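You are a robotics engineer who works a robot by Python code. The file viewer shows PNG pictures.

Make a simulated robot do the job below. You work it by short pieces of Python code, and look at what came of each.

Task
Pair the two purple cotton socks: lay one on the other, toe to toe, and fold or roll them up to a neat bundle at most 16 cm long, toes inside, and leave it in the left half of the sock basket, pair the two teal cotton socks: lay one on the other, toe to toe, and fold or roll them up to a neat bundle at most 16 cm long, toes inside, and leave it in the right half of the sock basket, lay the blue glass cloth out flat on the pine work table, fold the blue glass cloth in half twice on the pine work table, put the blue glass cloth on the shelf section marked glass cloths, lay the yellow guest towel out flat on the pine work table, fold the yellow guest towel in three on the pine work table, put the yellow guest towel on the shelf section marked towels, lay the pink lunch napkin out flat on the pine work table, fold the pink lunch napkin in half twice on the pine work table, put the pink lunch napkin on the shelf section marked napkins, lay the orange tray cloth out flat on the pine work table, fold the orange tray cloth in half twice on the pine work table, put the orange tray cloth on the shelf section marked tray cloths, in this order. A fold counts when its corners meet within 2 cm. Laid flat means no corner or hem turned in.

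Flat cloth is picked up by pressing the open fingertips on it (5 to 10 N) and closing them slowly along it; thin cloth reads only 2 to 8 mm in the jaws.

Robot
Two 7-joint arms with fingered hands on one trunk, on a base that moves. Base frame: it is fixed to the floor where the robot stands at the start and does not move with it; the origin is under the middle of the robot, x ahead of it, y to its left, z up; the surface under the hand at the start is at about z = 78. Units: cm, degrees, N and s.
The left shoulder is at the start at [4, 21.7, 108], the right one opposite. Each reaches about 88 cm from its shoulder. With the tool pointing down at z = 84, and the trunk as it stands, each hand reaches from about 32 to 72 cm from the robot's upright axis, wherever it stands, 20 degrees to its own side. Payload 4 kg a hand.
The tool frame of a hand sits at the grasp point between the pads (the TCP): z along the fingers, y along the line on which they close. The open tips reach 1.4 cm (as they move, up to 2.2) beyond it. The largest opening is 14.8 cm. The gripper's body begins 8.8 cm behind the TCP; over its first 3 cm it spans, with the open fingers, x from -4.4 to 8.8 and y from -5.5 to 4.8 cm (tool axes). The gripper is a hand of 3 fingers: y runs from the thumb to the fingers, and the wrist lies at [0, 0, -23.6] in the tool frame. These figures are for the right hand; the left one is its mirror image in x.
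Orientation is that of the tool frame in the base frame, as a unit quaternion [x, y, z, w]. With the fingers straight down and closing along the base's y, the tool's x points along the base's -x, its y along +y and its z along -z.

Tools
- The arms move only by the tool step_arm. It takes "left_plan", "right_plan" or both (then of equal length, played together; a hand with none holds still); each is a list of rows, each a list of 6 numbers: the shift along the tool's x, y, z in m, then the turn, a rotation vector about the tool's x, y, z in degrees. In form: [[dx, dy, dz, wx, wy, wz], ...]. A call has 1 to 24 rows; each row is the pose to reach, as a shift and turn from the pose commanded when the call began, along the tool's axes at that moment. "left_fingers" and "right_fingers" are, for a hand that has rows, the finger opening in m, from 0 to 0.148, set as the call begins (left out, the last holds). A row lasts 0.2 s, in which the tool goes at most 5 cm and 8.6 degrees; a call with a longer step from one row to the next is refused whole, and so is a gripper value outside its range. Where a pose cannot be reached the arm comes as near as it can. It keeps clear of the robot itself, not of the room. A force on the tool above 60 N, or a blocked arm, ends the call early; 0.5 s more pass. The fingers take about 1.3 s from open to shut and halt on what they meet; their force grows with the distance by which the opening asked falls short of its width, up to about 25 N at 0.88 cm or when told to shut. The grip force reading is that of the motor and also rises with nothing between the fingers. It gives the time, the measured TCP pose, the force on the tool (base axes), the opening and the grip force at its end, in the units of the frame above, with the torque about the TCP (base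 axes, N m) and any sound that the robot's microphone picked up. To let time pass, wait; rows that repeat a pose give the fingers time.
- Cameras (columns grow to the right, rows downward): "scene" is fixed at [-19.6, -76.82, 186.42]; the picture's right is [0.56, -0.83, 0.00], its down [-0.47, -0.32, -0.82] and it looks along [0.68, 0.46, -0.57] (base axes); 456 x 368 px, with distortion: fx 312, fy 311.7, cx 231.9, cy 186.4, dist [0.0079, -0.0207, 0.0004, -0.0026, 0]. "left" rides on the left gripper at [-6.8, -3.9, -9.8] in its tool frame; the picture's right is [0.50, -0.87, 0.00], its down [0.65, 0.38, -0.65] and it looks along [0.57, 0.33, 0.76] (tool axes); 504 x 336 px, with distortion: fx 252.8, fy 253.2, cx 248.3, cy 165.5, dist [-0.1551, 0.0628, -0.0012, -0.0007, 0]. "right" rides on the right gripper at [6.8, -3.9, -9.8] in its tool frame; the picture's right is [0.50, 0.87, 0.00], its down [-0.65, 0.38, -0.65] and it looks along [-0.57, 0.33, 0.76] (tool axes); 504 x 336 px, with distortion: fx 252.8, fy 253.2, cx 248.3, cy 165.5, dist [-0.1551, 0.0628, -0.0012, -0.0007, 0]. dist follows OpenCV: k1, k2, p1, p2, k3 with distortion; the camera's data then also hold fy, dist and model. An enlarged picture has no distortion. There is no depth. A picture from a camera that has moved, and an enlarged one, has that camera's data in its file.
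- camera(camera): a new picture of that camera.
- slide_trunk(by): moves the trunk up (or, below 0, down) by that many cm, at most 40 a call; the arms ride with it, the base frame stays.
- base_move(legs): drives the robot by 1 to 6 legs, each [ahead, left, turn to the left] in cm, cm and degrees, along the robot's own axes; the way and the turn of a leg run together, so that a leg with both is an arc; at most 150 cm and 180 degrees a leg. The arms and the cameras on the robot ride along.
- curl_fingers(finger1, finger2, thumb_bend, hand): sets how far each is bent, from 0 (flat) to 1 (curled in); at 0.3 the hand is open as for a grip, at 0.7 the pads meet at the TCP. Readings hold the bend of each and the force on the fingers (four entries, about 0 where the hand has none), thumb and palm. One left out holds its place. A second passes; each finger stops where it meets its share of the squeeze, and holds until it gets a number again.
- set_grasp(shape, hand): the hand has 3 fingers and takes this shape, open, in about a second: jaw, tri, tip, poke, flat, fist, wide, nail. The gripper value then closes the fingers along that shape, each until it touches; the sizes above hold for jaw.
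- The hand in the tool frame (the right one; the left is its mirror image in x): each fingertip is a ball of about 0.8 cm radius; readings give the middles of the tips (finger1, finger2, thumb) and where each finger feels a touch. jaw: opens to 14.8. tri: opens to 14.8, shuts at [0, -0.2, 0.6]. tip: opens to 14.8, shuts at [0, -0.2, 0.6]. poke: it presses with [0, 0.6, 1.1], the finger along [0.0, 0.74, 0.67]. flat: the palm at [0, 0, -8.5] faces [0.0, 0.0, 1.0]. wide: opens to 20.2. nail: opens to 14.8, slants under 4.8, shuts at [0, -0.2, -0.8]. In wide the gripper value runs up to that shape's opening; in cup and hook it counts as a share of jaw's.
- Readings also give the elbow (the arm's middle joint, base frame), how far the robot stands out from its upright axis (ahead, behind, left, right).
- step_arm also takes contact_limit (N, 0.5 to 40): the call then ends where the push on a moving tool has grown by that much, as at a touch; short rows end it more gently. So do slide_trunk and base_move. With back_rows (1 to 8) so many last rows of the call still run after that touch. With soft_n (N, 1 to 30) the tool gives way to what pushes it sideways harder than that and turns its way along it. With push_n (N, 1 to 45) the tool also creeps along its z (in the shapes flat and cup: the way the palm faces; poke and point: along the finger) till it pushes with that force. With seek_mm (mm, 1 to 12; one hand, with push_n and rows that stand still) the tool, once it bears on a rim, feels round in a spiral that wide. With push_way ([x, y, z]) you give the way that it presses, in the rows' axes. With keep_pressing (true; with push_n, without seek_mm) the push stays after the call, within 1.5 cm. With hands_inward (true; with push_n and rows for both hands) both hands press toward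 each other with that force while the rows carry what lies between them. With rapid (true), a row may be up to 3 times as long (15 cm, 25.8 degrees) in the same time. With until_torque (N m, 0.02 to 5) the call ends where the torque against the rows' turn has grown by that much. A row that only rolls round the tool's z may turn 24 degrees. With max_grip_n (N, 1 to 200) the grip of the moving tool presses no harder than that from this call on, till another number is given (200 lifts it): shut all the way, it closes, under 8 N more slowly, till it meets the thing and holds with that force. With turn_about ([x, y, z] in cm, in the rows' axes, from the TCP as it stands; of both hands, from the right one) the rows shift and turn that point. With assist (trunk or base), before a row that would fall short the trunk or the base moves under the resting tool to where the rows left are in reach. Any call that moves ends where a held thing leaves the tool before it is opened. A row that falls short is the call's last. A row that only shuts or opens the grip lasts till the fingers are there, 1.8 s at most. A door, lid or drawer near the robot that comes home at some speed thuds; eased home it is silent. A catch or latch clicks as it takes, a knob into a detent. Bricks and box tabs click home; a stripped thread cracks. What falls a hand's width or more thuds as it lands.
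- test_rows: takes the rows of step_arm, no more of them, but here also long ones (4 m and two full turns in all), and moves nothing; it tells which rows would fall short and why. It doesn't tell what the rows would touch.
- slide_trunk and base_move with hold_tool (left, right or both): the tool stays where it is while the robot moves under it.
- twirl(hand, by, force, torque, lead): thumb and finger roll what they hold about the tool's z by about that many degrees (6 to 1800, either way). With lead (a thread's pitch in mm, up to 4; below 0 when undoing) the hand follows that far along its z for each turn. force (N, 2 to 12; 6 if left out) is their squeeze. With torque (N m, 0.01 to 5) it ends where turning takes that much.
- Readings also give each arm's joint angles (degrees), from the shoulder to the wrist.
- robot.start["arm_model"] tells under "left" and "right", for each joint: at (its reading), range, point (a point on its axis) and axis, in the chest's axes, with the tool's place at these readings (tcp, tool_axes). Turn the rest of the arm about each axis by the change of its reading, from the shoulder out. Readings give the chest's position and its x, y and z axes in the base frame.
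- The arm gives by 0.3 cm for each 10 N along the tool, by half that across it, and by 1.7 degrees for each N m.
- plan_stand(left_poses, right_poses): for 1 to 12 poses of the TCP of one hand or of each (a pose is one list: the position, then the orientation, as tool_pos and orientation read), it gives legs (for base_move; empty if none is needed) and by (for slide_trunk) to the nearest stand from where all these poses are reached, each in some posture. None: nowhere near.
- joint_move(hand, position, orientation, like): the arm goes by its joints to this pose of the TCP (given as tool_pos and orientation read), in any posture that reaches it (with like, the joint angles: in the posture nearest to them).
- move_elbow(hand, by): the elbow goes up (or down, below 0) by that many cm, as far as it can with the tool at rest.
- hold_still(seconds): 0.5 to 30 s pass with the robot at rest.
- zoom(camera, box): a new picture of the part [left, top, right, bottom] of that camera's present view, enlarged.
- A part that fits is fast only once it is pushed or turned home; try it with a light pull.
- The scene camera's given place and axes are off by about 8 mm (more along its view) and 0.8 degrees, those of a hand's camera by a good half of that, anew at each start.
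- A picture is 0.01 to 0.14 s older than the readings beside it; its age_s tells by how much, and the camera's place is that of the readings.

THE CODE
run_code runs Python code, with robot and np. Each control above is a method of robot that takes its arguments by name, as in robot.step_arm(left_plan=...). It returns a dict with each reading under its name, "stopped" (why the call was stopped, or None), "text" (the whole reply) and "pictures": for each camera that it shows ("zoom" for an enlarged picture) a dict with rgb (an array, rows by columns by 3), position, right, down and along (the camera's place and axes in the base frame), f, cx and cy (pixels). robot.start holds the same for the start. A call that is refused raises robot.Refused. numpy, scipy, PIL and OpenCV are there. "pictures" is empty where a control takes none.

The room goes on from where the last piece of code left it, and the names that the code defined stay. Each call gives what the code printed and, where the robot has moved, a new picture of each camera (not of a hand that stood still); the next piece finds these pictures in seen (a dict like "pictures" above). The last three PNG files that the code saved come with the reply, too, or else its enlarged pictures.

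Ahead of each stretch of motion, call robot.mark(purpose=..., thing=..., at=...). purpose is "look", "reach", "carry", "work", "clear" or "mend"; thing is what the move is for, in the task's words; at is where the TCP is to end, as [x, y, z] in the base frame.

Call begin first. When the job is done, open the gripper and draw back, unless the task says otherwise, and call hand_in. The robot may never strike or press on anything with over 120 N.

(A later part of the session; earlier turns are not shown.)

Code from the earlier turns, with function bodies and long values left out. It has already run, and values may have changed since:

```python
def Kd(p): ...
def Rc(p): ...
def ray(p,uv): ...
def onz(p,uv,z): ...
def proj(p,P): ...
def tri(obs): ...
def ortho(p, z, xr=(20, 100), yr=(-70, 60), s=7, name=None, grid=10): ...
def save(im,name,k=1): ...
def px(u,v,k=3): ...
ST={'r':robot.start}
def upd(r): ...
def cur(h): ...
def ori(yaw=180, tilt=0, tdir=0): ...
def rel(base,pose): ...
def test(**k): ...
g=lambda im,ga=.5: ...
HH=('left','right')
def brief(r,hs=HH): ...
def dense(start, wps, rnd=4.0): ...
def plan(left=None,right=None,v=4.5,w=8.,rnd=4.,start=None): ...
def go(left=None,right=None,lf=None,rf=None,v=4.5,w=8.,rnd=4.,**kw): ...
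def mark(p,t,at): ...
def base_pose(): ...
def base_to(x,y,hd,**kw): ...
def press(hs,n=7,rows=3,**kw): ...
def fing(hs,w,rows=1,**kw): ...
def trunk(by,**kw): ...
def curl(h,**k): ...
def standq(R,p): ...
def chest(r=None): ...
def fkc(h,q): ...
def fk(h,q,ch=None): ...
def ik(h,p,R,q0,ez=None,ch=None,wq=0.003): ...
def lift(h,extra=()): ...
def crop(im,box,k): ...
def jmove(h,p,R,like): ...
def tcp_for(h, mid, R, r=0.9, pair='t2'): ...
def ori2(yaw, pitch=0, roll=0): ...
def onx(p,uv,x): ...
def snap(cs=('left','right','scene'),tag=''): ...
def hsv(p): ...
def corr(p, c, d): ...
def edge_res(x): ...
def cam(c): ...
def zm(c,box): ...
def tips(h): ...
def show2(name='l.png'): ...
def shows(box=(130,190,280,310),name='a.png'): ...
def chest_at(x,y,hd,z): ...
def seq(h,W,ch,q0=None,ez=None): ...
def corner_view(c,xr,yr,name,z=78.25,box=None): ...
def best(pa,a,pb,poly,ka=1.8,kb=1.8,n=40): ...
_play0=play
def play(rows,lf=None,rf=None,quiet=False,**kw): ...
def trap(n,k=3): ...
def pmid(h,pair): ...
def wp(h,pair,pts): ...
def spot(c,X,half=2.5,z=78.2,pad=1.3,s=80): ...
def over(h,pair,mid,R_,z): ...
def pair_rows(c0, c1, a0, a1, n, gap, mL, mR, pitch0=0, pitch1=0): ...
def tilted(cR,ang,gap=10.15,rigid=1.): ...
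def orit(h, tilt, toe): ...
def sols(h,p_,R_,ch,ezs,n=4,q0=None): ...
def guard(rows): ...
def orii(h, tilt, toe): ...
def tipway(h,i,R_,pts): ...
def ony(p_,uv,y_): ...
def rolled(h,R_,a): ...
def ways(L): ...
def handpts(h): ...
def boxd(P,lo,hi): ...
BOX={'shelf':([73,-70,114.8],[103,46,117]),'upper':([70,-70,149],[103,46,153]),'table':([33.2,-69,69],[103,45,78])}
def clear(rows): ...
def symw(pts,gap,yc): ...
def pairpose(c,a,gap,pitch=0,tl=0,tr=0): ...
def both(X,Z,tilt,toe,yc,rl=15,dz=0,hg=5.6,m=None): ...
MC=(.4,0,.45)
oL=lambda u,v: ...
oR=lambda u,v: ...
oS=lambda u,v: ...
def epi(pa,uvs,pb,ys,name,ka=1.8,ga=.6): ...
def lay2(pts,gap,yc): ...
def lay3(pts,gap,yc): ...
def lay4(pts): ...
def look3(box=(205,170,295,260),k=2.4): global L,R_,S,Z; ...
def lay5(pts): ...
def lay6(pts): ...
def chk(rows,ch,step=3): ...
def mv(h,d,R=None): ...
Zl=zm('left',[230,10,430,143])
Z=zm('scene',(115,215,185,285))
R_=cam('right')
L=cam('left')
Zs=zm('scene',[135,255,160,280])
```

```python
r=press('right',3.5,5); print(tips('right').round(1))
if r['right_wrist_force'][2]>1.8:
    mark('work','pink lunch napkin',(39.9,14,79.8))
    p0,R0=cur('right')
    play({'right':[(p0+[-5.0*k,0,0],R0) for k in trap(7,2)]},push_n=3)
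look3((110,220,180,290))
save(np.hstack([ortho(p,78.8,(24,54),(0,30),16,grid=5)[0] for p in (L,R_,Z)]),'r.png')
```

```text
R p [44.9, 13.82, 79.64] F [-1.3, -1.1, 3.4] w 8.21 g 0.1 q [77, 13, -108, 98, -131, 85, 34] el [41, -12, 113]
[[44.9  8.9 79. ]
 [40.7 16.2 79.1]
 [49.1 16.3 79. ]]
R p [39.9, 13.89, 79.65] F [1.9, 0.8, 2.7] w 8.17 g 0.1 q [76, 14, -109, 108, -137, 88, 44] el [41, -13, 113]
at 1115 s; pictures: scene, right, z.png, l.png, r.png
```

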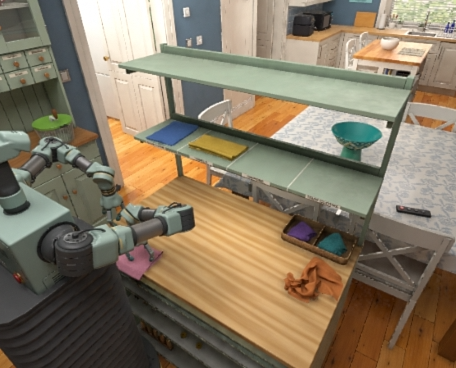

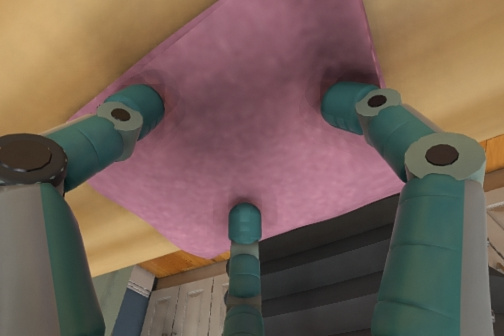

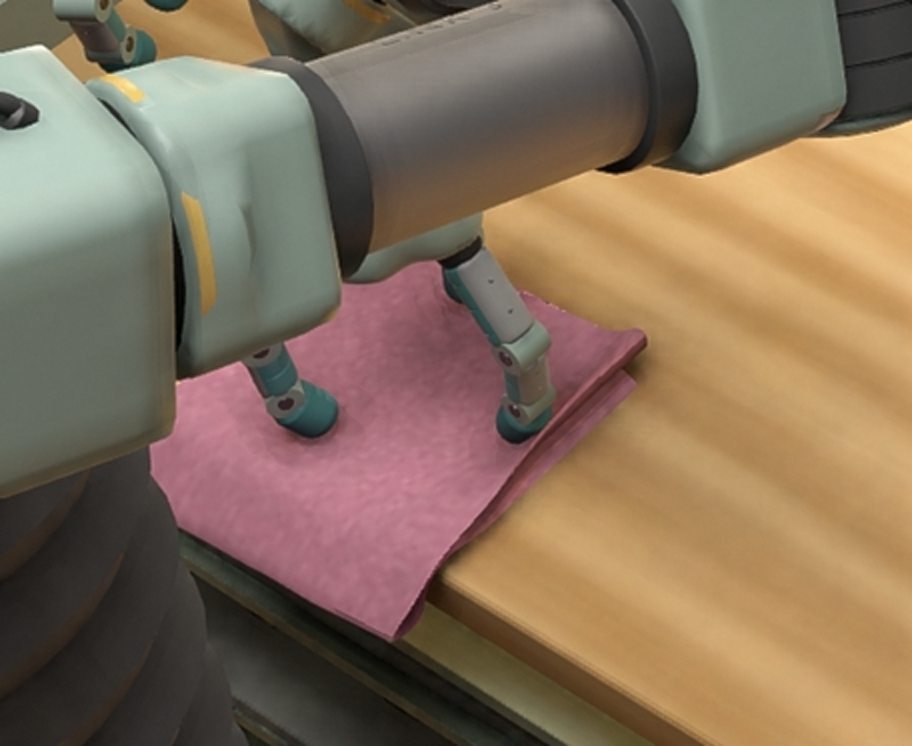

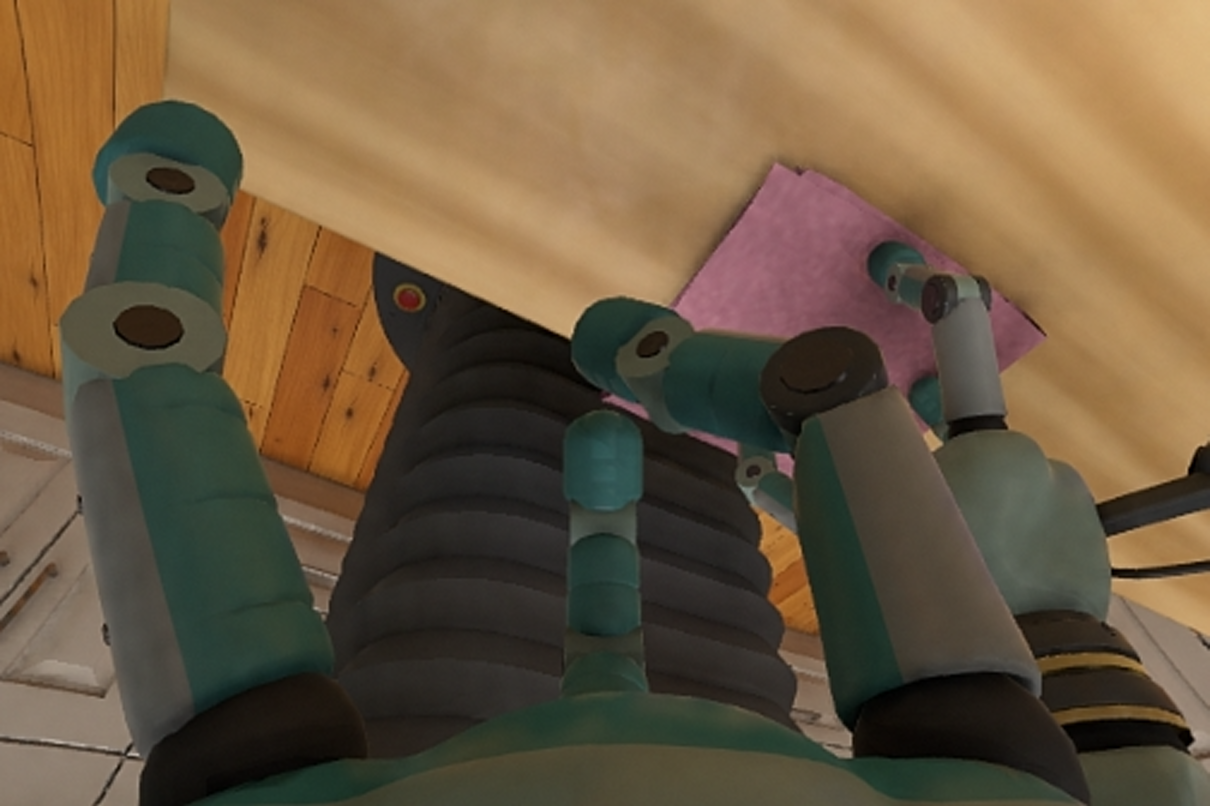

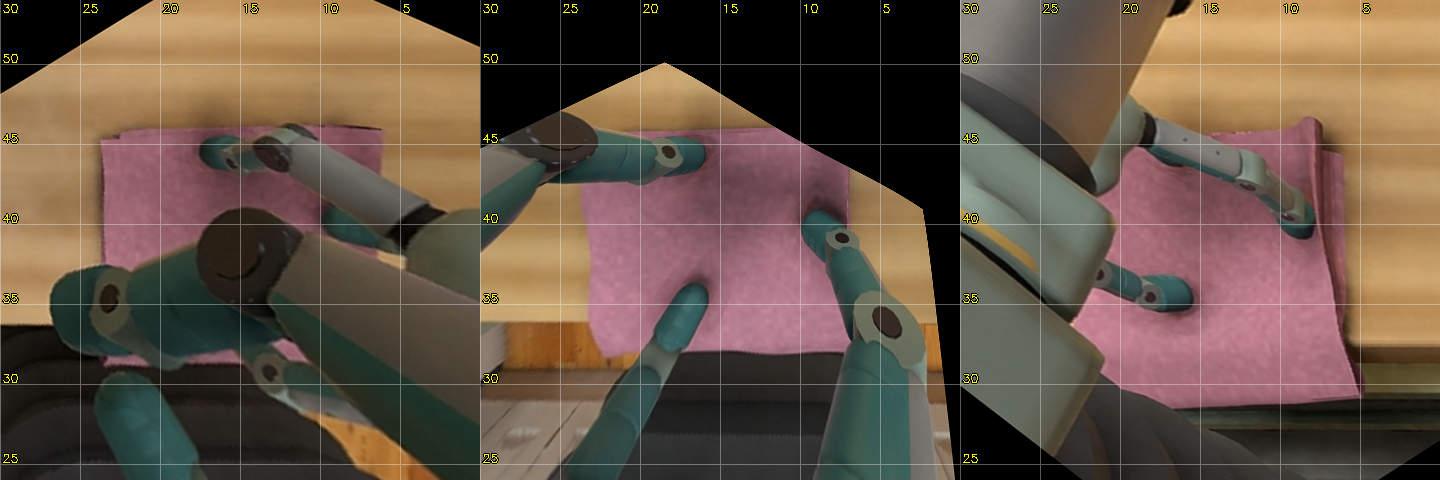

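```python
mark('reach','pink lunch napkin',[23.5,8.5,77.8])
go(right=[mv('right',(0,0,2)),mv('right',(0,-3,7))],v=3,rnd=1.5)
base_to(-27,14.6,0)
trunk(114.5-ST['r']['chest position'][2])
P_=both(23.5,77.8,70,38,14.6,hg=6.3,m=MC)
rows=plan(**ways([P_]),v=4,w=8); print(len(rows['left'])); clear(rows)
t_=test(**rows)
if 'every row' in t_['text']:
    r=play(rows,lf=6,rf=6)
    for h in HH: curl(h,finger1=.54,finger2=.52,thumb_bend=.42)
    for h in HH: print(tips(h).round(1))
    look3((105,235,175,305),k=2)
```

```text
R p [39.81, 10.73, 86.45] F [-0.5, -0.5, 0.7] w 8.19 g 0.1 q [84, 20, -106, 117, -132, 92, 43] el [41, -17, 117]
base [-26.05, 15.04, 0.1] None
chest [-25.68, 14.87, 114.37] None
12
every row is in reach
left fingertips at the last pose, as now bent (base frame): [[21.6, 22.6, 69.6], [21.9, 18.2, 79.3], [23.2, 20.9, 78.1]]
right fingertips at the last pose, as now bent (base frame): [[22.6, 7.7, 73.3], [21.2, 12.4, 80.3], [26.7, 5.9, 80.6]]
L p [23.04, 20.99, 78.06] F [0.2, -0.5, -0.1] w 5.98 g 0.1 q [5, 28, -33, 114, -161, 31, 49] el [-17, 52, 82]
R p [22.98, 8.26, 78.18] F [-0.1, -0.4, 0.8] w 5.81 g 0.1 q [2, 25, -28, 115, -155, 34, 40] el [-18, -21, 81]
left bend [0.54, 0.52, 0.43] tips [[-3.35, 1.93, 0.59], [3.52, 2.04, 0.57], [0.03, -5.89, 0.54]] w 7.0 g 0.0 ff [0.0, 0.0, 0.0, 0.1, 0.0, 0.1] F [0.5, 0.0, -0.3] None
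right bend [0.54, 0.52, 0.43] tips [[3.35, 1.89, 0.54], [-3.47, 2.03, 0.59], [-0.02, -5.98, 0.62]] w 6.99 g 0.1 ff [0.0, 0.0, 0.0, 0.1, 0.0, 0.0] F [0.7, -0.7, -0.1] None
[[22.8 21.4 74.2]
 [21.5 17.5 79.7]
 [27.4 23.9 81. ]]
[[22.7  7.8 74.3]
 [21.5 11.7 79.8]
 [27.3  5.3 81.1]]
at 1126 s; pictures: scene, right, left, z.png, l.png, r.png
```

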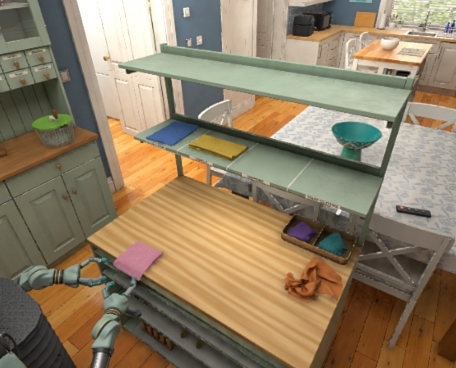

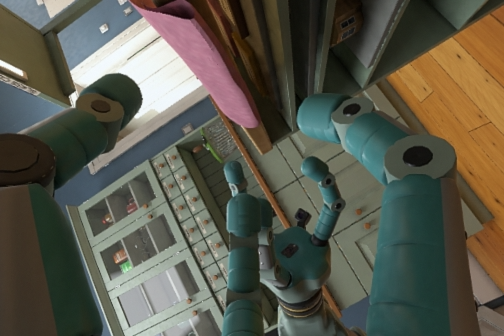

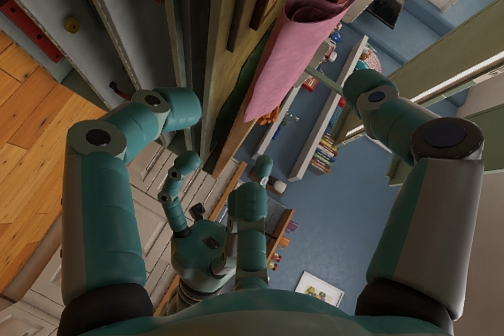

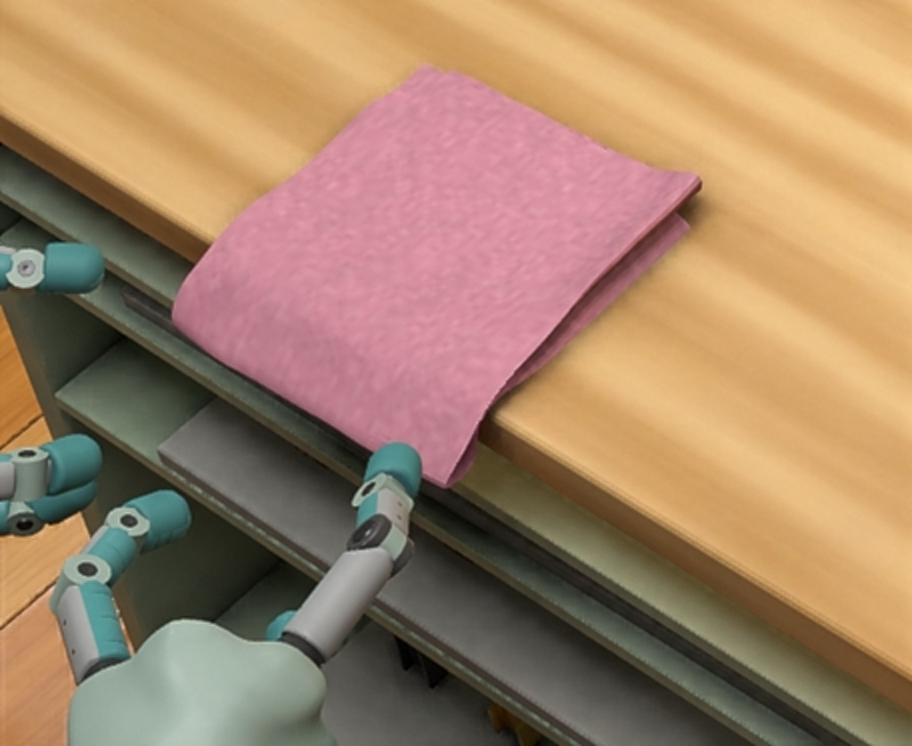

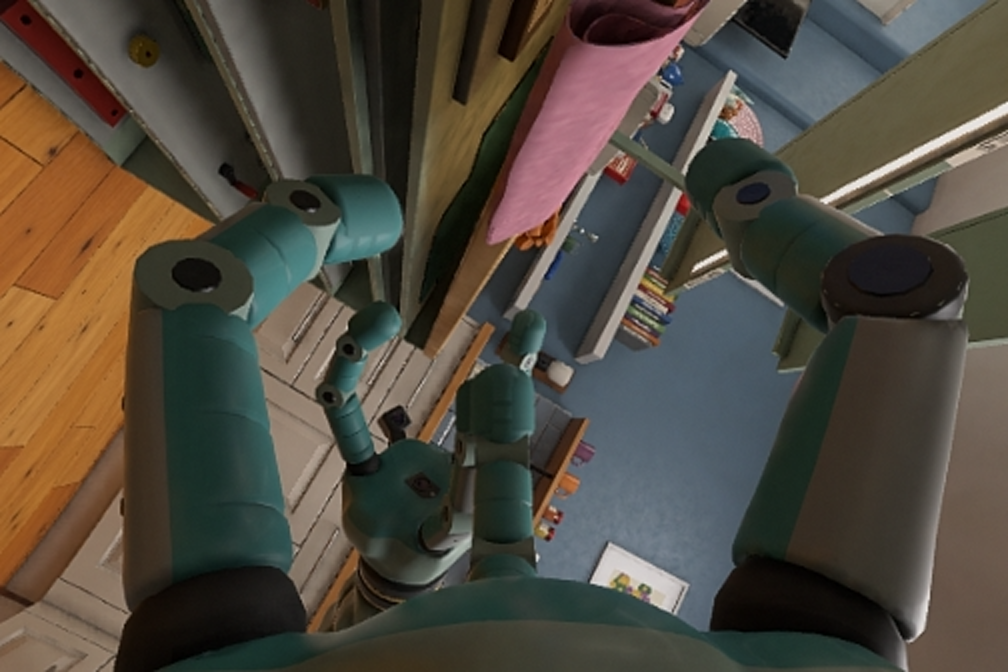

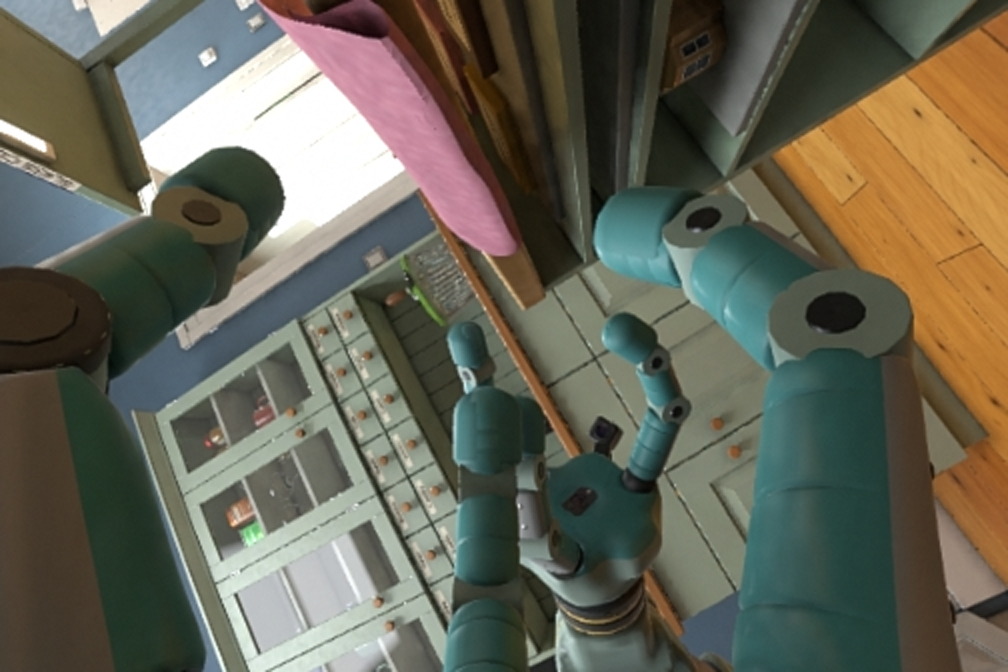

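```python
print('right tip',tri([(Z,px(446,487,2)),(R_,px(385,37,2)),(L,px(490,243,2))]))
print('left tip',tri([(Z,px(173,316,2)),(R_,px(505,255,2)),(L,px(580,42,2))]))
for uv in [(262,5),(318,22),(385,37),(388,20),(365,0)]: print('R',uv,ony(R_,[px(*uv,2)],6.6).round(1))
for uv in [(700,12),(640,42),(590,46),(572,28),(572,2)]: print('L',uv,ony(L,[px(*uv,2)],22.6).round(1))
print(ony(Z,[px(446,487,2)],6.4).round(1),ony(Z,[px(472,460,2)],6.4).round(1),ony(Z,[px(480,430,2)],6.4).round(1))
```

```text
right tip (array([30.07,  6.44, 76.78]), [0.22807236240097073, 0.14596792439039202, 0.18377188736794475])
left tip (array([29.81, 22.89, 76.66]), [0.0987600358197917, 0.2803767402302401, 0.29062371515873414])
R (262, 5) [33.7  6.6 79.3]
R (318, 22) [31.9  6.6 78.1]
R (385, 37) [30.1  6.6 76.9]
R (388, 20) [30.5  6.6 76.5]
R (365, 0) [31.6  6.6 76.8]
L (700, 12) [33.7 22.6 78.8]
L (640, 42) [31.3 22.6 77.7]
L (590, 46) [30.1 22.6 76.6]
L (572, 28) [30.3 22.6 76. ]
L (572, 2) [31.1 22.6 75.5]
[30.1  6.4 76.5] [31.5  6.4 76.6] [32.2  6.4 77.7]
at 1126 s; pictures: none, as the robot has not moved
```

```python
yy={'left':21.0,'right':8.3}; dz_={'left':-.15,'right':.35}
path=[(27,74.1),(31.5,74.0),(31.7,74.9),(31.2,75.9),(31.2,76.8)]
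W_={h:tipway(h,0,cur(h)[1],[(x_,yy[h],z_+(dz_[h] if z_<76 else 0)) for x_,z_ in path]) for h in HH}
rows=plan(**W_,v=1.5,rnd=.4); clear(rows); t_=test(**rows)
if 'every row' in t_['text']:
    mark('reach','pink lunch napkin',rows['right'][-1][0])
    r=_play0(rows,contact_limit=6)
    for h in HH: print(tips(h).round(2))
    zl=zm('left',[130,50,330,230]); zr=zm('right',[190,50,390,230]); save(g(zl['rgb'],.6),'a.png',1.8); save(g(zr['rgb'],.6),'b.png',1.8)
    Z=zm('scene',(105,235,175,305)); save(Z['rgb'],'z.png',2)
```

```text
left table [4.9, 3.7, 2.6, 1.9, 1.8, 1.5, 0.7, 1.1, 1.1]
right table [5.0, 3.9, 3.0, 2.4, 2.3, 1.5, 0.7, 1.1, 1.1]
every row is in reach
left fingertips at the last pose, as now bent (base frame): [[31.2, 21.0, 76.9], [29.9, 17.2, 82.4], [35.7, 23.6, 83.7]]
right fingertips at the last pose, as now bent (base frame): [[31.3, 8.4, 76.9], [30.1, 12.2, 82.3], [35.9, 5.8, 83.6]]
L p [31.39, 20.56, 80.57] F [-0.7, 0.4, -0.7] w 7.02 g 0.1 q [17, 24, -32, 104, -150, 35, 40] el [-10, 50, 83]
R p [31.54, 8.82, 80.59] F [-0.3, -0.1, 0.4] w 7.03 g 0.0 q [16, 23, -30, 103, -149, 36, 37] el [-10, -20, 83]
[[31.14 21.01 76.69]
 [29.88 17.11 82.21]
 [35.75 23.51 83.49]]
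[[31.26  8.33 76.75]
 [30.08 12.25 82.2 ]
 [35.89  5.88 83.52]]
at 1132 s; pictures: scene, right, left, a.png, b.png, z.png
```

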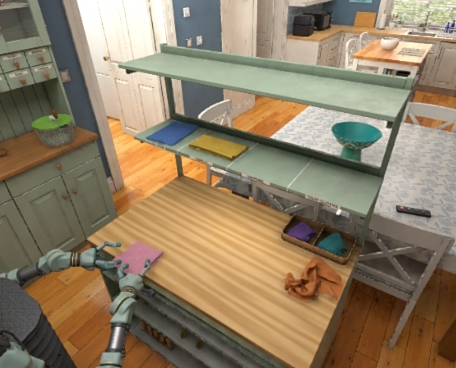

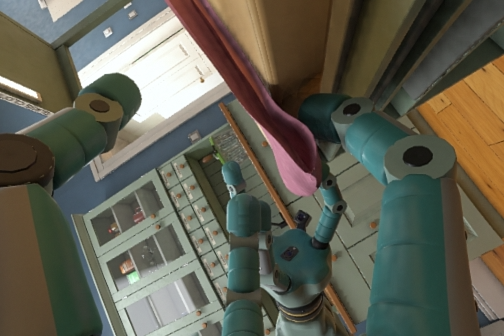

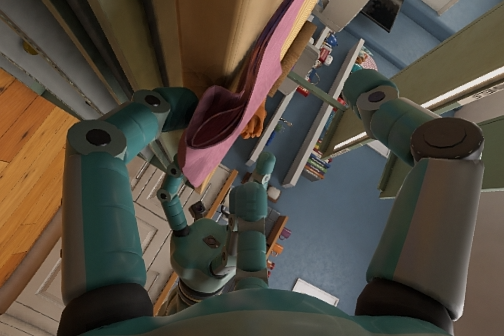

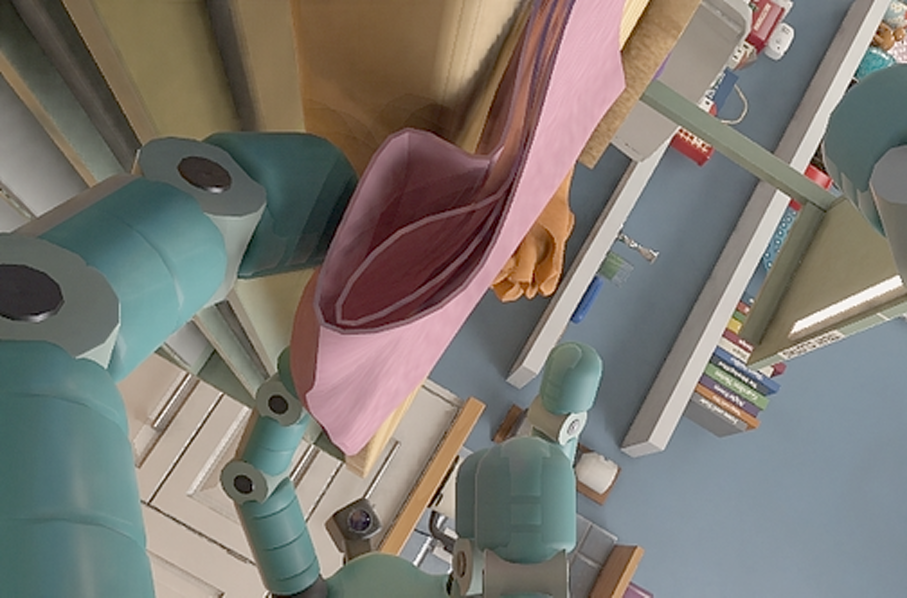

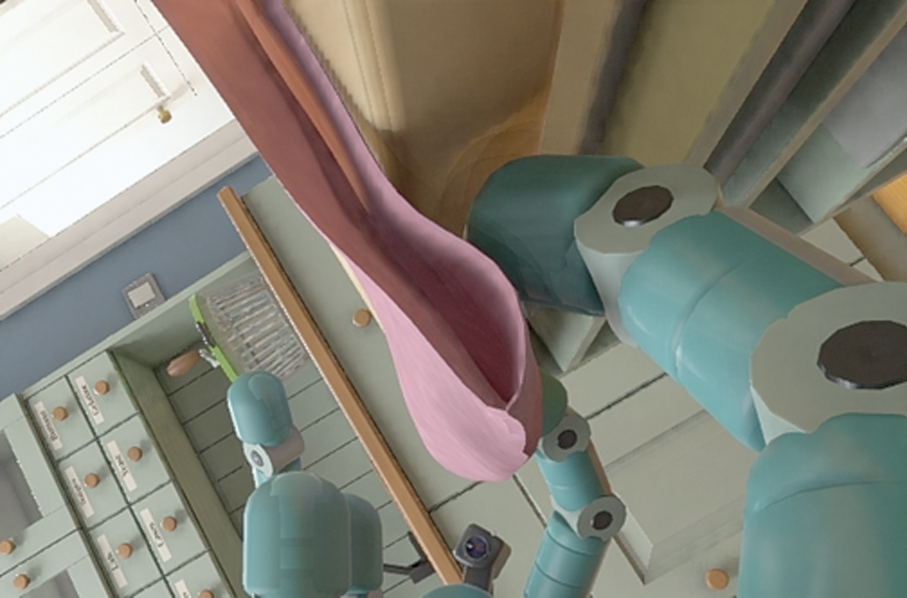

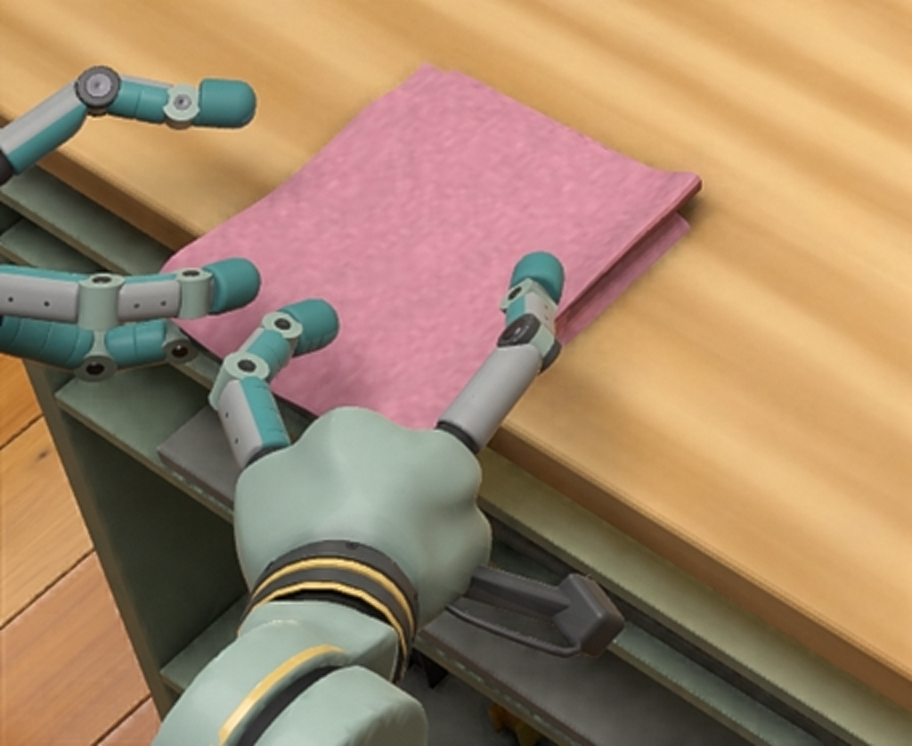

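```python
mark('reach','pink lunch napkin',cur('right')[0])
for h in HH: curl(h,thumb_bend=.56)
r=_play0({h:[(cur(h)[0]+[.15,0,-.3],cur(h)[1])] for h in HH})
for h in HH: curl(h,thumb_bend=.745,finger1=.745)
zl=zm('left',[150,70,350,250]); zr=zm('right',[150,70,350,250]); save(g(zl['rgb'],.6),'a.png',1.8); save(g(zr['rgb'],.6),'b.png',1.8)
for h in HH: print(tips(h).round(2))
Z=zm('scene',(105,235,175,305)); save(Z['rgb'],'z.png',2)
```

```text
left bend [0.54, 0.52, 0.56] tips [[-3.35, 1.93, 0.59], [3.52, 2.04, 0.57], [0.03, -3.41, 0.59]] w 4.78 g 0.1 ff [0.0, 0.0, 0.0, 0.0, 0.0, 0.0] F [0.3, -0.5, 0.5] None
right bend [0.54, 0.52, 0.56] tips [[3.35, 1.89, 0.54], [-3.47, 2.03, 0.59], [0.01, -3.4, 0.51]] w 4.71 g 0.0 ff [0.0, 0.1, 0.0, 0.0, 0.0, 0.1] F [0.6, -0.5, 0.8] None
L p [31.53, 20.64, 80.37] F [0.1, -0.1, -0.1] w 4.78 g 0.1 q [17, 24, -32, 103, -150, 34, 40] el [-10, 50, 83]
R p [31.75, 8.78, 80.36] F [0.2, -0.2, 0.1] w 4.7 g 0.1 q [17, 23, -30, 103, -148, 36, 36] el [-10, -20, 83]
left bend [0.65, 0.52, 0.73] tips [[-1.41, 0.92, 0.65], [3.52, 2.04, 0.57], [0.0, -0.22, 0.27]] w 0.31 g 0.0 ff [0.1, 0.1, 0.0, 0.0, 0.0, 0.0] F [-0.6, -0.4, -0.2] None
right bend [0.67, 0.52, 0.72] tips [[1.19, 0.78, 0.58], [-3.47, 2.03, 0.59], [0.08, -0.25, 0.3]] w 0.09 g 0.1 ff [0.0, 0.1, 0.0, 0.1, 0.0, 0.0] F [0.5, -0.5, 0.9] None
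[[31.76 20.52 78.77]
 [30.01 17.17 81.97]
 [31.9  20.64 80.4 ]]
[[31.86  8.9  78.81]
 [30.28 12.21 81.95]
 [32.14  8.78 80.32]]
at 1138 s; pictures: scene, right, left, a.png, b.png, z.png
```

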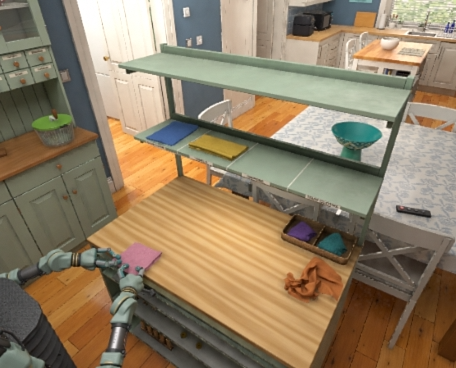

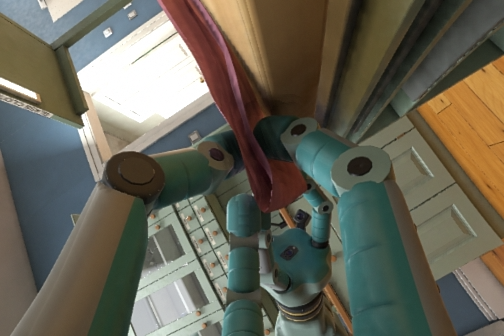

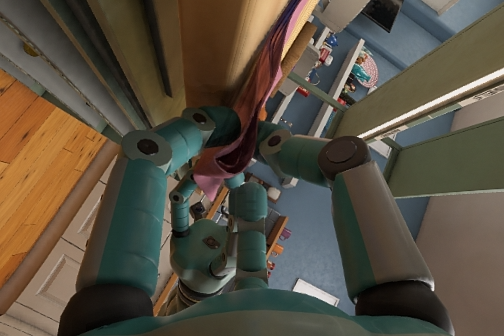

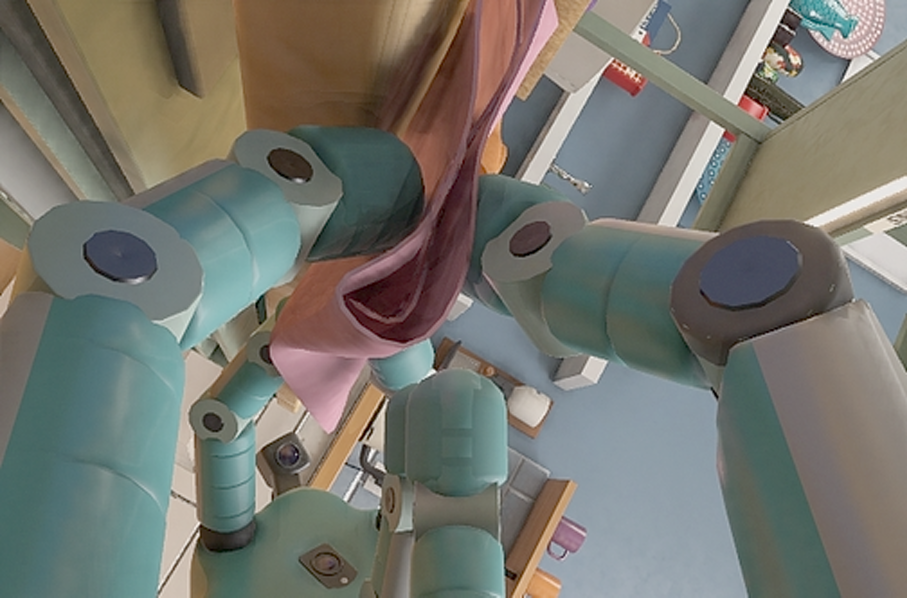

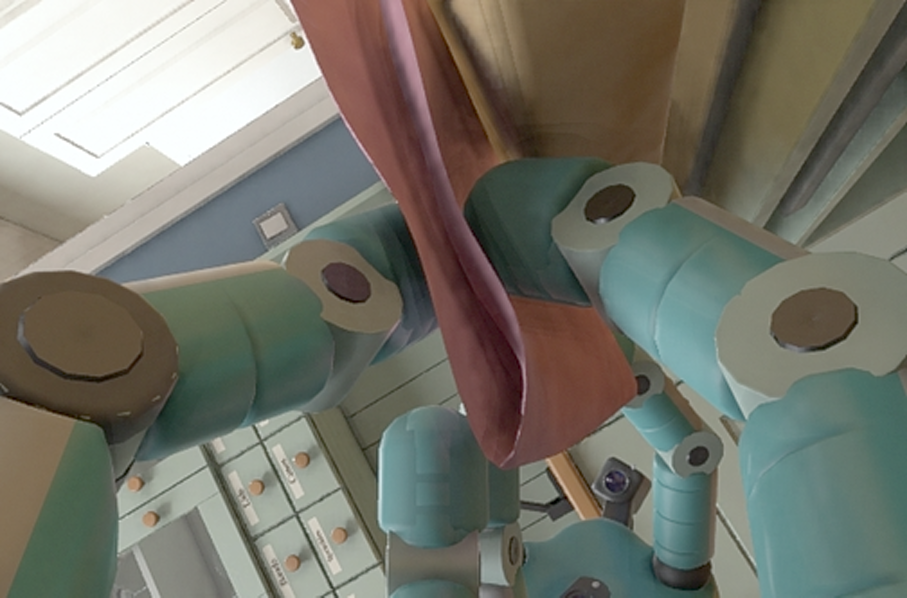

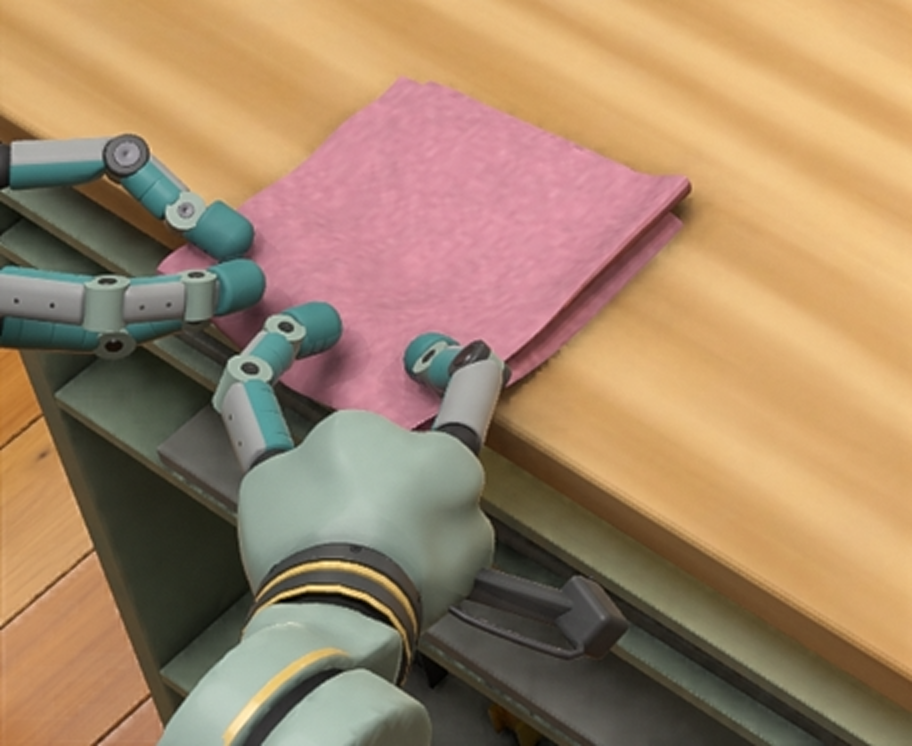

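```python
mark('carry','pink lunch napkin',[78.5,-31.5,134])
cm={h:cur(h)[0]+cur(h)[1].apply(pmid(h,'t1')) for h in HH}; print(cm)
hg=(cm['left'][1]-cm['right'][1])/2; yc=(cm['left'][1]+cm['right'][1])/2
r=_play0({h:[(cur(h)[0]+[a,0,c],cur(h)[1]) for a,c in ((0,.3),(.1,1),(.4,2.2),(1,4))] for h in HH})
if not r.get('stopped'):
    trunk(133-ST['r']['chest position'][2])
    Lw=[both(41,113,72,38,yc,hg=hg),both(50,134,80,30,yc,hg=hg)]
    rows=plan(**ways(Lw),v=3.5,rnd=5); clear(rows); t_=test(**rows)
    if 'every row' in t_['text']:
        r=play(rows)
        if not r.get('stopped'):
            r=base_to(2.4,-25.4,0); brief(r)
zs=zm('scene',[200,120,320,230]); save(g(zs['rgb'],.8),'a.png',1.8)
```

```text
{'left': array([31.83, 20.58, 79.58]), 'right': array([32.  ,  8.84, 79.57])}
L p [32.5, 20.49, 84.33] F [0.8, -0.5, 0.3] w 0.21 g 0.0 q [21, 24, -30, 106, -153, 42, 41] el [-8, 50, 84]
R p [32.74, 8.72, 84.53] F [0.2, -0.4, 0.3] w 0.07 g 0.0 q [20, 24, -29, 106, -152, 43, 40] el [-8, -20, 84]
chest [-25.6, 14.97, 132.92] None
every row is in reach
left fingertips at the last pose, as now bent (base frame): [[50.0, 20.8, 133.3], [48.3, 17.0, 136.2], [49.9, 20.7, 135.0]]
right fingertips at the last pose, as now bent (base frame): [[50.2, 8.6, 133.4], [48.5, 12.3, 136.2], [50.1, 8.6, 135.0]]
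L p [49.49, 20.6, 134.86] F [0.6, -0.7, -0.1] w 0.21 g 0.0 q [66, 16, -31, 87, -160, 63, 44] el [12, 45, 121]
R p [49.84, 8.57, 134.79] F [0.8, 0.5, -0.1] w 0.07 g 0.1 q [66, 16, -30, 86, -159, 63, 42] el [11, -15, 121]
base [2.73, -26.15, -0.1] None
L p [78.14, -20.69, 134.83] F [0.8, 0.2, 0.0] w 0.21 g 0.1 q [66, 16, -31, 87, -160, 63, 44] el [40, 4, 121]
R p [78.52, -32.62, 134.81] F [-0.3, -0.4, 0.0] w 0.07 g 0.1 q [66, 16, -30, 86, -159, 63, 42] el [40, -56, 121]
at 1149 s; pictures: scene, right, left, a.png
```

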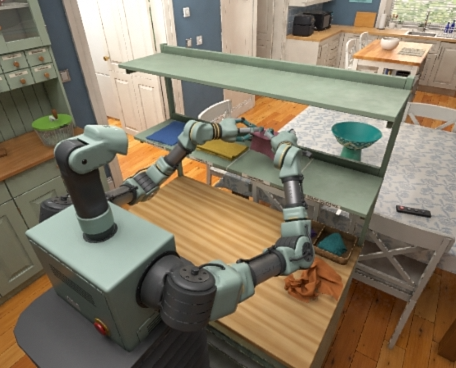

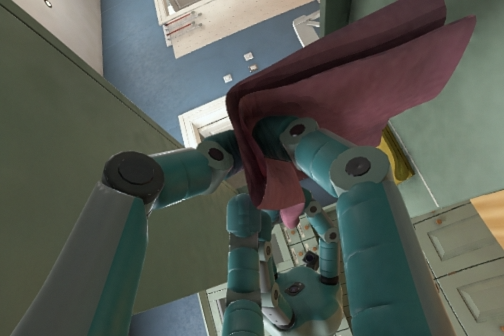

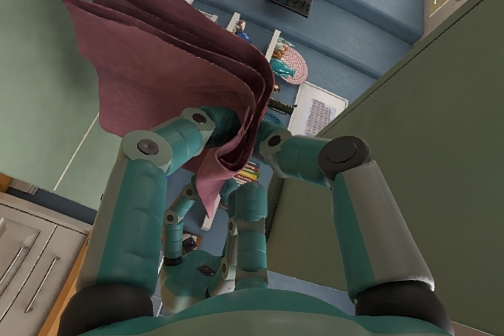

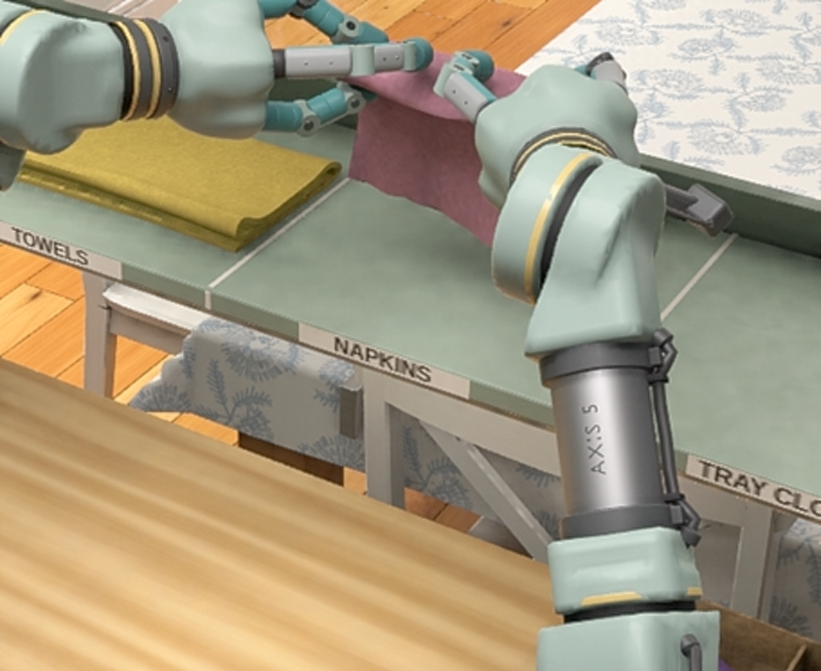

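```python
yc=-26.0
for Xe,ze,te in ((78.3,120.1,62),(80,120.1,60),(80.5,120.2,57),(81.5,120.2,55)):
    P_=both(Xe,ze,te,36,yc,hg=hg); print(Xe,te); clear({h:[P_[h]] for h in HH})
    for h in HH[:1]:
        p_,R_2=P_[h]; print((p_+R_2.apply(np.array(ST['r'][h+'_fingertips']))).round(1).tolist(), 'cam',(p_+R_2.apply([-6.8,-3.9,-9.8])).round(1))
Lw=[both(91.5,132.3,82,22,yc,hg=hg),both(90,129.5,78,25,yc,hg=hg),both(86.5,126.4,72,29,yc,hg=hg),both(83,123,65,33,yc,hg=hg),both(80,120.15,60,36,yc,hg=hg)]
rows=plan(**ways(Lw),v=2.2,rnd=1.2); clear(rows); print(len(rows['left'])); t_=test(**rows)
```

```text
78.3 62
left shelf [0.7]
right shelf [0.7]
[[78.1, -20.2, 119.3], [77.0, -23.6, 122.7], [78.5, -20.1, 120.9]] cam [ 74.1  -8.3 120.7]
80 60
left shelf [0.9]
right shelf [0.9]
[[79.7, -20.2, 119.3], [78.8, -23.6, 122.8], [80.3, -20.1, 120.9]] cam [ 75.8  -8.3 120.9]
80.5 57
left shelf [1.2]
right shelf [1.2]
[[80.2, -20.2, 119.4], [79.4, -23.6, 122.9], [80.8, -20.1, 121.0]] cam [ 76.4  -8.3 121.2]
81.5 55
left shelf [1.3]
right shelf [1.4]
[[81.2, -20.2, 119.4], [80.5, -23.6, 123.0], [81.8, -20.1, 121.0]] cam [ 77.4  -8.3 121.4]
left shelf [13.3, 13.0, 12.7, 12.4, 12.1, 11.8, 10.7, 9.1, 7.8, 6.6, 5.3, 4.1, 2.8, 1.5, 0.9]
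right shelf [13.4, 13.1, 12.8, 12.5, 12.2, 11.9, 10.7, 9.1, 7.9, 6.6, 5.4, 4.1, 2.8, 1.5, 0.9]
15
every row is in reach
left fingertips at the last pose, as now bent (base frame): [[79.7, -20.1, 119.4], [78.8, -23.6, 122.9], [80.3, -20.1, 121.1]]
right fingertips at the last pose, as now bent (base frame): [[79.8, -31.9, 119.5], [78.8, -28.4, 122.8], [80.2, -31.9, 121.0]]
at 1150 s; pictures: scene
```

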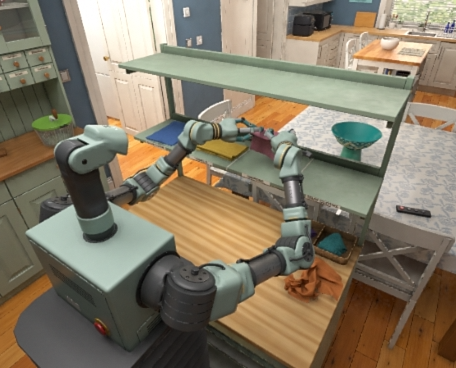

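```python
print(onz(zs,[px(237,250,1.8),px(343,168,1.8)],117.6).round(1), onz(zs,[px(209,289,1.8),px(733,237,1.8)],117).round(1))
BOX['towel']=([76,-10.3,117],[92,15,119.6])
yc=-27.5
for rl,te,toe in ((15,60,36),(5,60,36),(0,60,36),(0,56,34),(5,56,34)):
    P_=both(79.8,120.15,te,toe,yc,hg=hg,rl=rl); print(rl,te); clear({h:[P_[h],(P_[h][0]+[-1,3.5*(1 if h=='left' else -1),0],P_[h][1])] for h in HH[:1]})
    p_,R_2=P_['left']; print((p_+R_2.apply(np.array(ST['r']['left_fingertips']))).round(1).tolist(), 'cam',(p_+R_2.apply([-6.8,-3.9,-9.8])).round(1))
```

```text
[[ 77.5 -10.8 117.6]
 [ 92.  -10.9 117.6]] [[ 72.8 -11.5 117. ]
 [ 98.5 -39.5 117. ]]
15 60
left shelf [0.9, 0.9]
left towel [-0.6, -0.1]
[[79.5, -21.7, 119.3], [78.6, -25.1, 122.8], [80.1, -21.6, 121.0]] cam [ 75.6  -9.8 120.9]
5 60
left shelf [0.9, 0.9]
left towel [0.4, 0.5]
[[79.6, -21.5, 119.3], [78.1, -25.3, 122.2], [80.0, -21.7, 121.0]] cam [ 76.3  -9.6 122. ]
0 60
left shelf [0.9, 0.9]
left towel [1.0, 1.0]
[[79.7, -21.5, 119.3], [77.9, -25.4, 121.9], [79.9, -21.8, 121.0]] cam [ 76.7  -9.7 122.6]
0 56
left shelf [1.3, 1.3]
left towel [1.4, 1.5]
[[79.6, -21.5, 119.3], [78.1, -25.5, 122.0], [80.0, -21.8, 121.0]] cam [ 76.5  -9.8 123. ]
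5 56
left shelf [1.2, 1.2]
left towel [0.9, 1.0]
[[79.6, -21.5, 119.3], [78.3, -25.4, 122.3], [80.0, -21.7, 121.0]] cam [ 76.1  -9.8 122.5]
at 1150 s; pictures: none, as the robot has not moved
```

```python
Lw=[both(91.3,132.3,81,22,yc,hg=hg,rl=12),both(89.8,129.5,76,25,yc,hg=hg,rl=9),both(86.3,126.4,69,28,yc,hg=hg,rl=5),both(82.8,123,61,31,yc,hg=hg,rl=2),both(79.8,120.1,56,34,yc,hg=hg,rl=0)]
rows=plan(**ways(Lw),v=2.2,rnd=1.2); clear(rows); print(len(rows['left'])); t_=test(**rows)
if 'every row' in t_['text']:
    mark('carry','pink lunch napkin',Lw[-1]['right'][0]); r=_play0(rows)
zs=zm('scene',[225,135,315,205]); save(g(zs['rgb'],.8),'a.png',1.8)
```

```text
left shelf [13.3, 13.0, 12.8, 12.5, 12.2, 11.9, 10.8, 9.2, 8.0, 6.9, 5.6, 4.4, 3.1, 1.8, 1.2]
left towel [11.9, 11.6, 11.5, 11.3, 11.1, 10.9, 10.0, 8.7, 7.7, 6.8, 5.7, 4.6, 3.3, 2.0, 1.4]
right shelf [13.4, 13.1, 12.8, 12.5, 12.3, 12.0, 10.8, 9.3, 8.1, 6.9, 5.7, 4.4, 3.2, 1.8, 1.3]
15
every row is in reach
left fingertips at the last pose, as now bent (base frame): [[79.6, -21.4, 119.4], [78.1, -25.4, 122.0], [80.0, -21.8, 121.0]]
right fingertips at the last pose, as now bent (base frame): [[79.6, -33.5, 119.4], [78.1, -29.6, 121.9], [80.0, -33.2, 121.0]]
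L p [79.64, -21.73, 120.95] F [-1.1, 0.5, -0.8] w 0.21 g 0.1 q [66, 16, -40, 71, -143, 65, 28] el [40, 4, 121]
R p [79.44, -33.39, 120.97] F [0.1, 0.4, 0.3] w 0.07 g 0.0 q [66, 18, -38, 71, -139, 66, 23] el [40, -58, 121]
at 1154 s; pictures: scene, right, left, a.png
```

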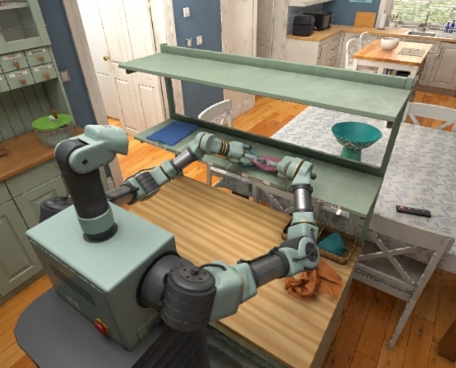

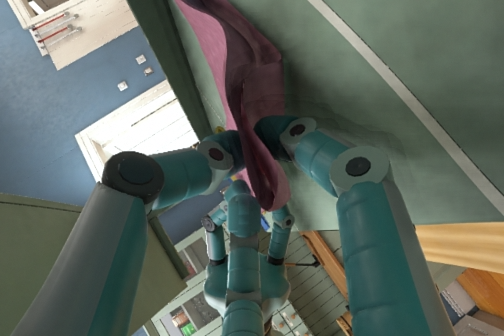

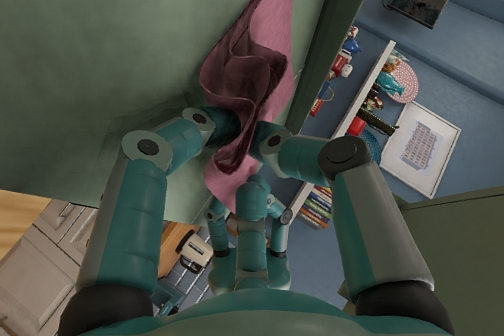

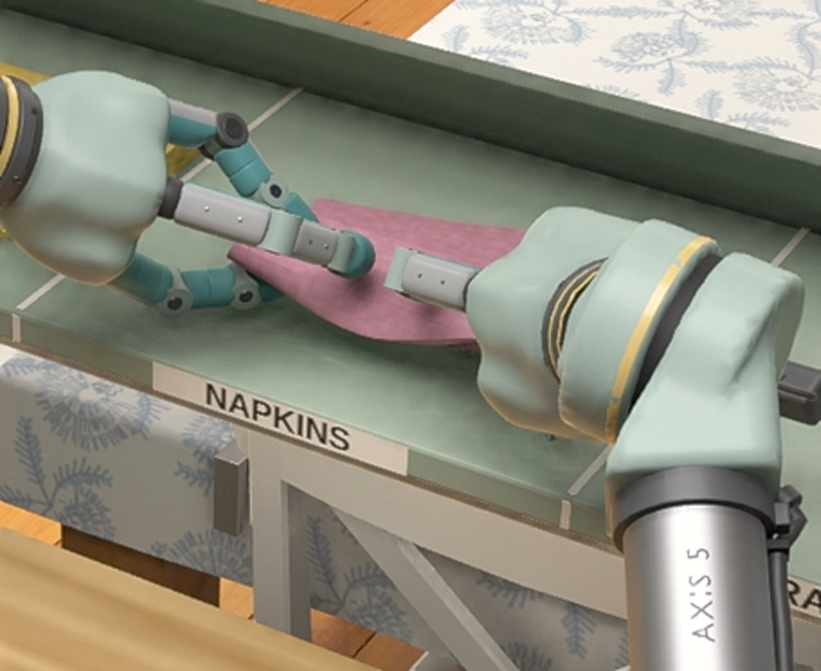

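```python
L=cam('left'); R_=cam('right')
zl=zm('left',[150,0,370,230]); zr=zm('right',[130,0,350,230]); save(g(zl['rgb'],.6),'a.png',1.8); save(g(zr['rgb'],.6),'b.png',1.8)
print(onz(zs,[px(318,200,1.8),px(525,230,1.8)],118).round(1))
for uv in [(250,0),(225,35),(201,72),(205,100),(250,42),(288,65)]: print('L',uv,ony(L,[uv],-19.3).round(1))
for uv in [(178,0),(230,0),(282,58),(245,66),(230,100)]: print('R',uv,ony(R_,[uv],-35.6).round(1))
```

```text
[[ 87.7 -19.1 118. ]
 [ 90.3 -28.8 118. ]]
L (250, 0) [ 86.  -19.3 116.7]
L (225, 35) [ 83.3 -19.3 117.1]
L (201, 72) [ 80.9 -19.3 117.4]
L (205, 100) [ 79.9 -19.3 118.5]
L (250, 42) [ 83.7 -19.3 118.3]
L (288, 65) [ 83.5 -19.3 120.6]
R (178, 0) [ 87.6 -35.6 119.6]
R (230, 0) [ 86.1 -35.6 117.5]
R (282, 58) [ 81.8 -35.6 117.5]
R (245, 66) [ 82.3 -35.6 119.1]
R (230, 100) [ 81.3 -35.6 120.6]
at 1154 s; pictures: a.png, b.png
```

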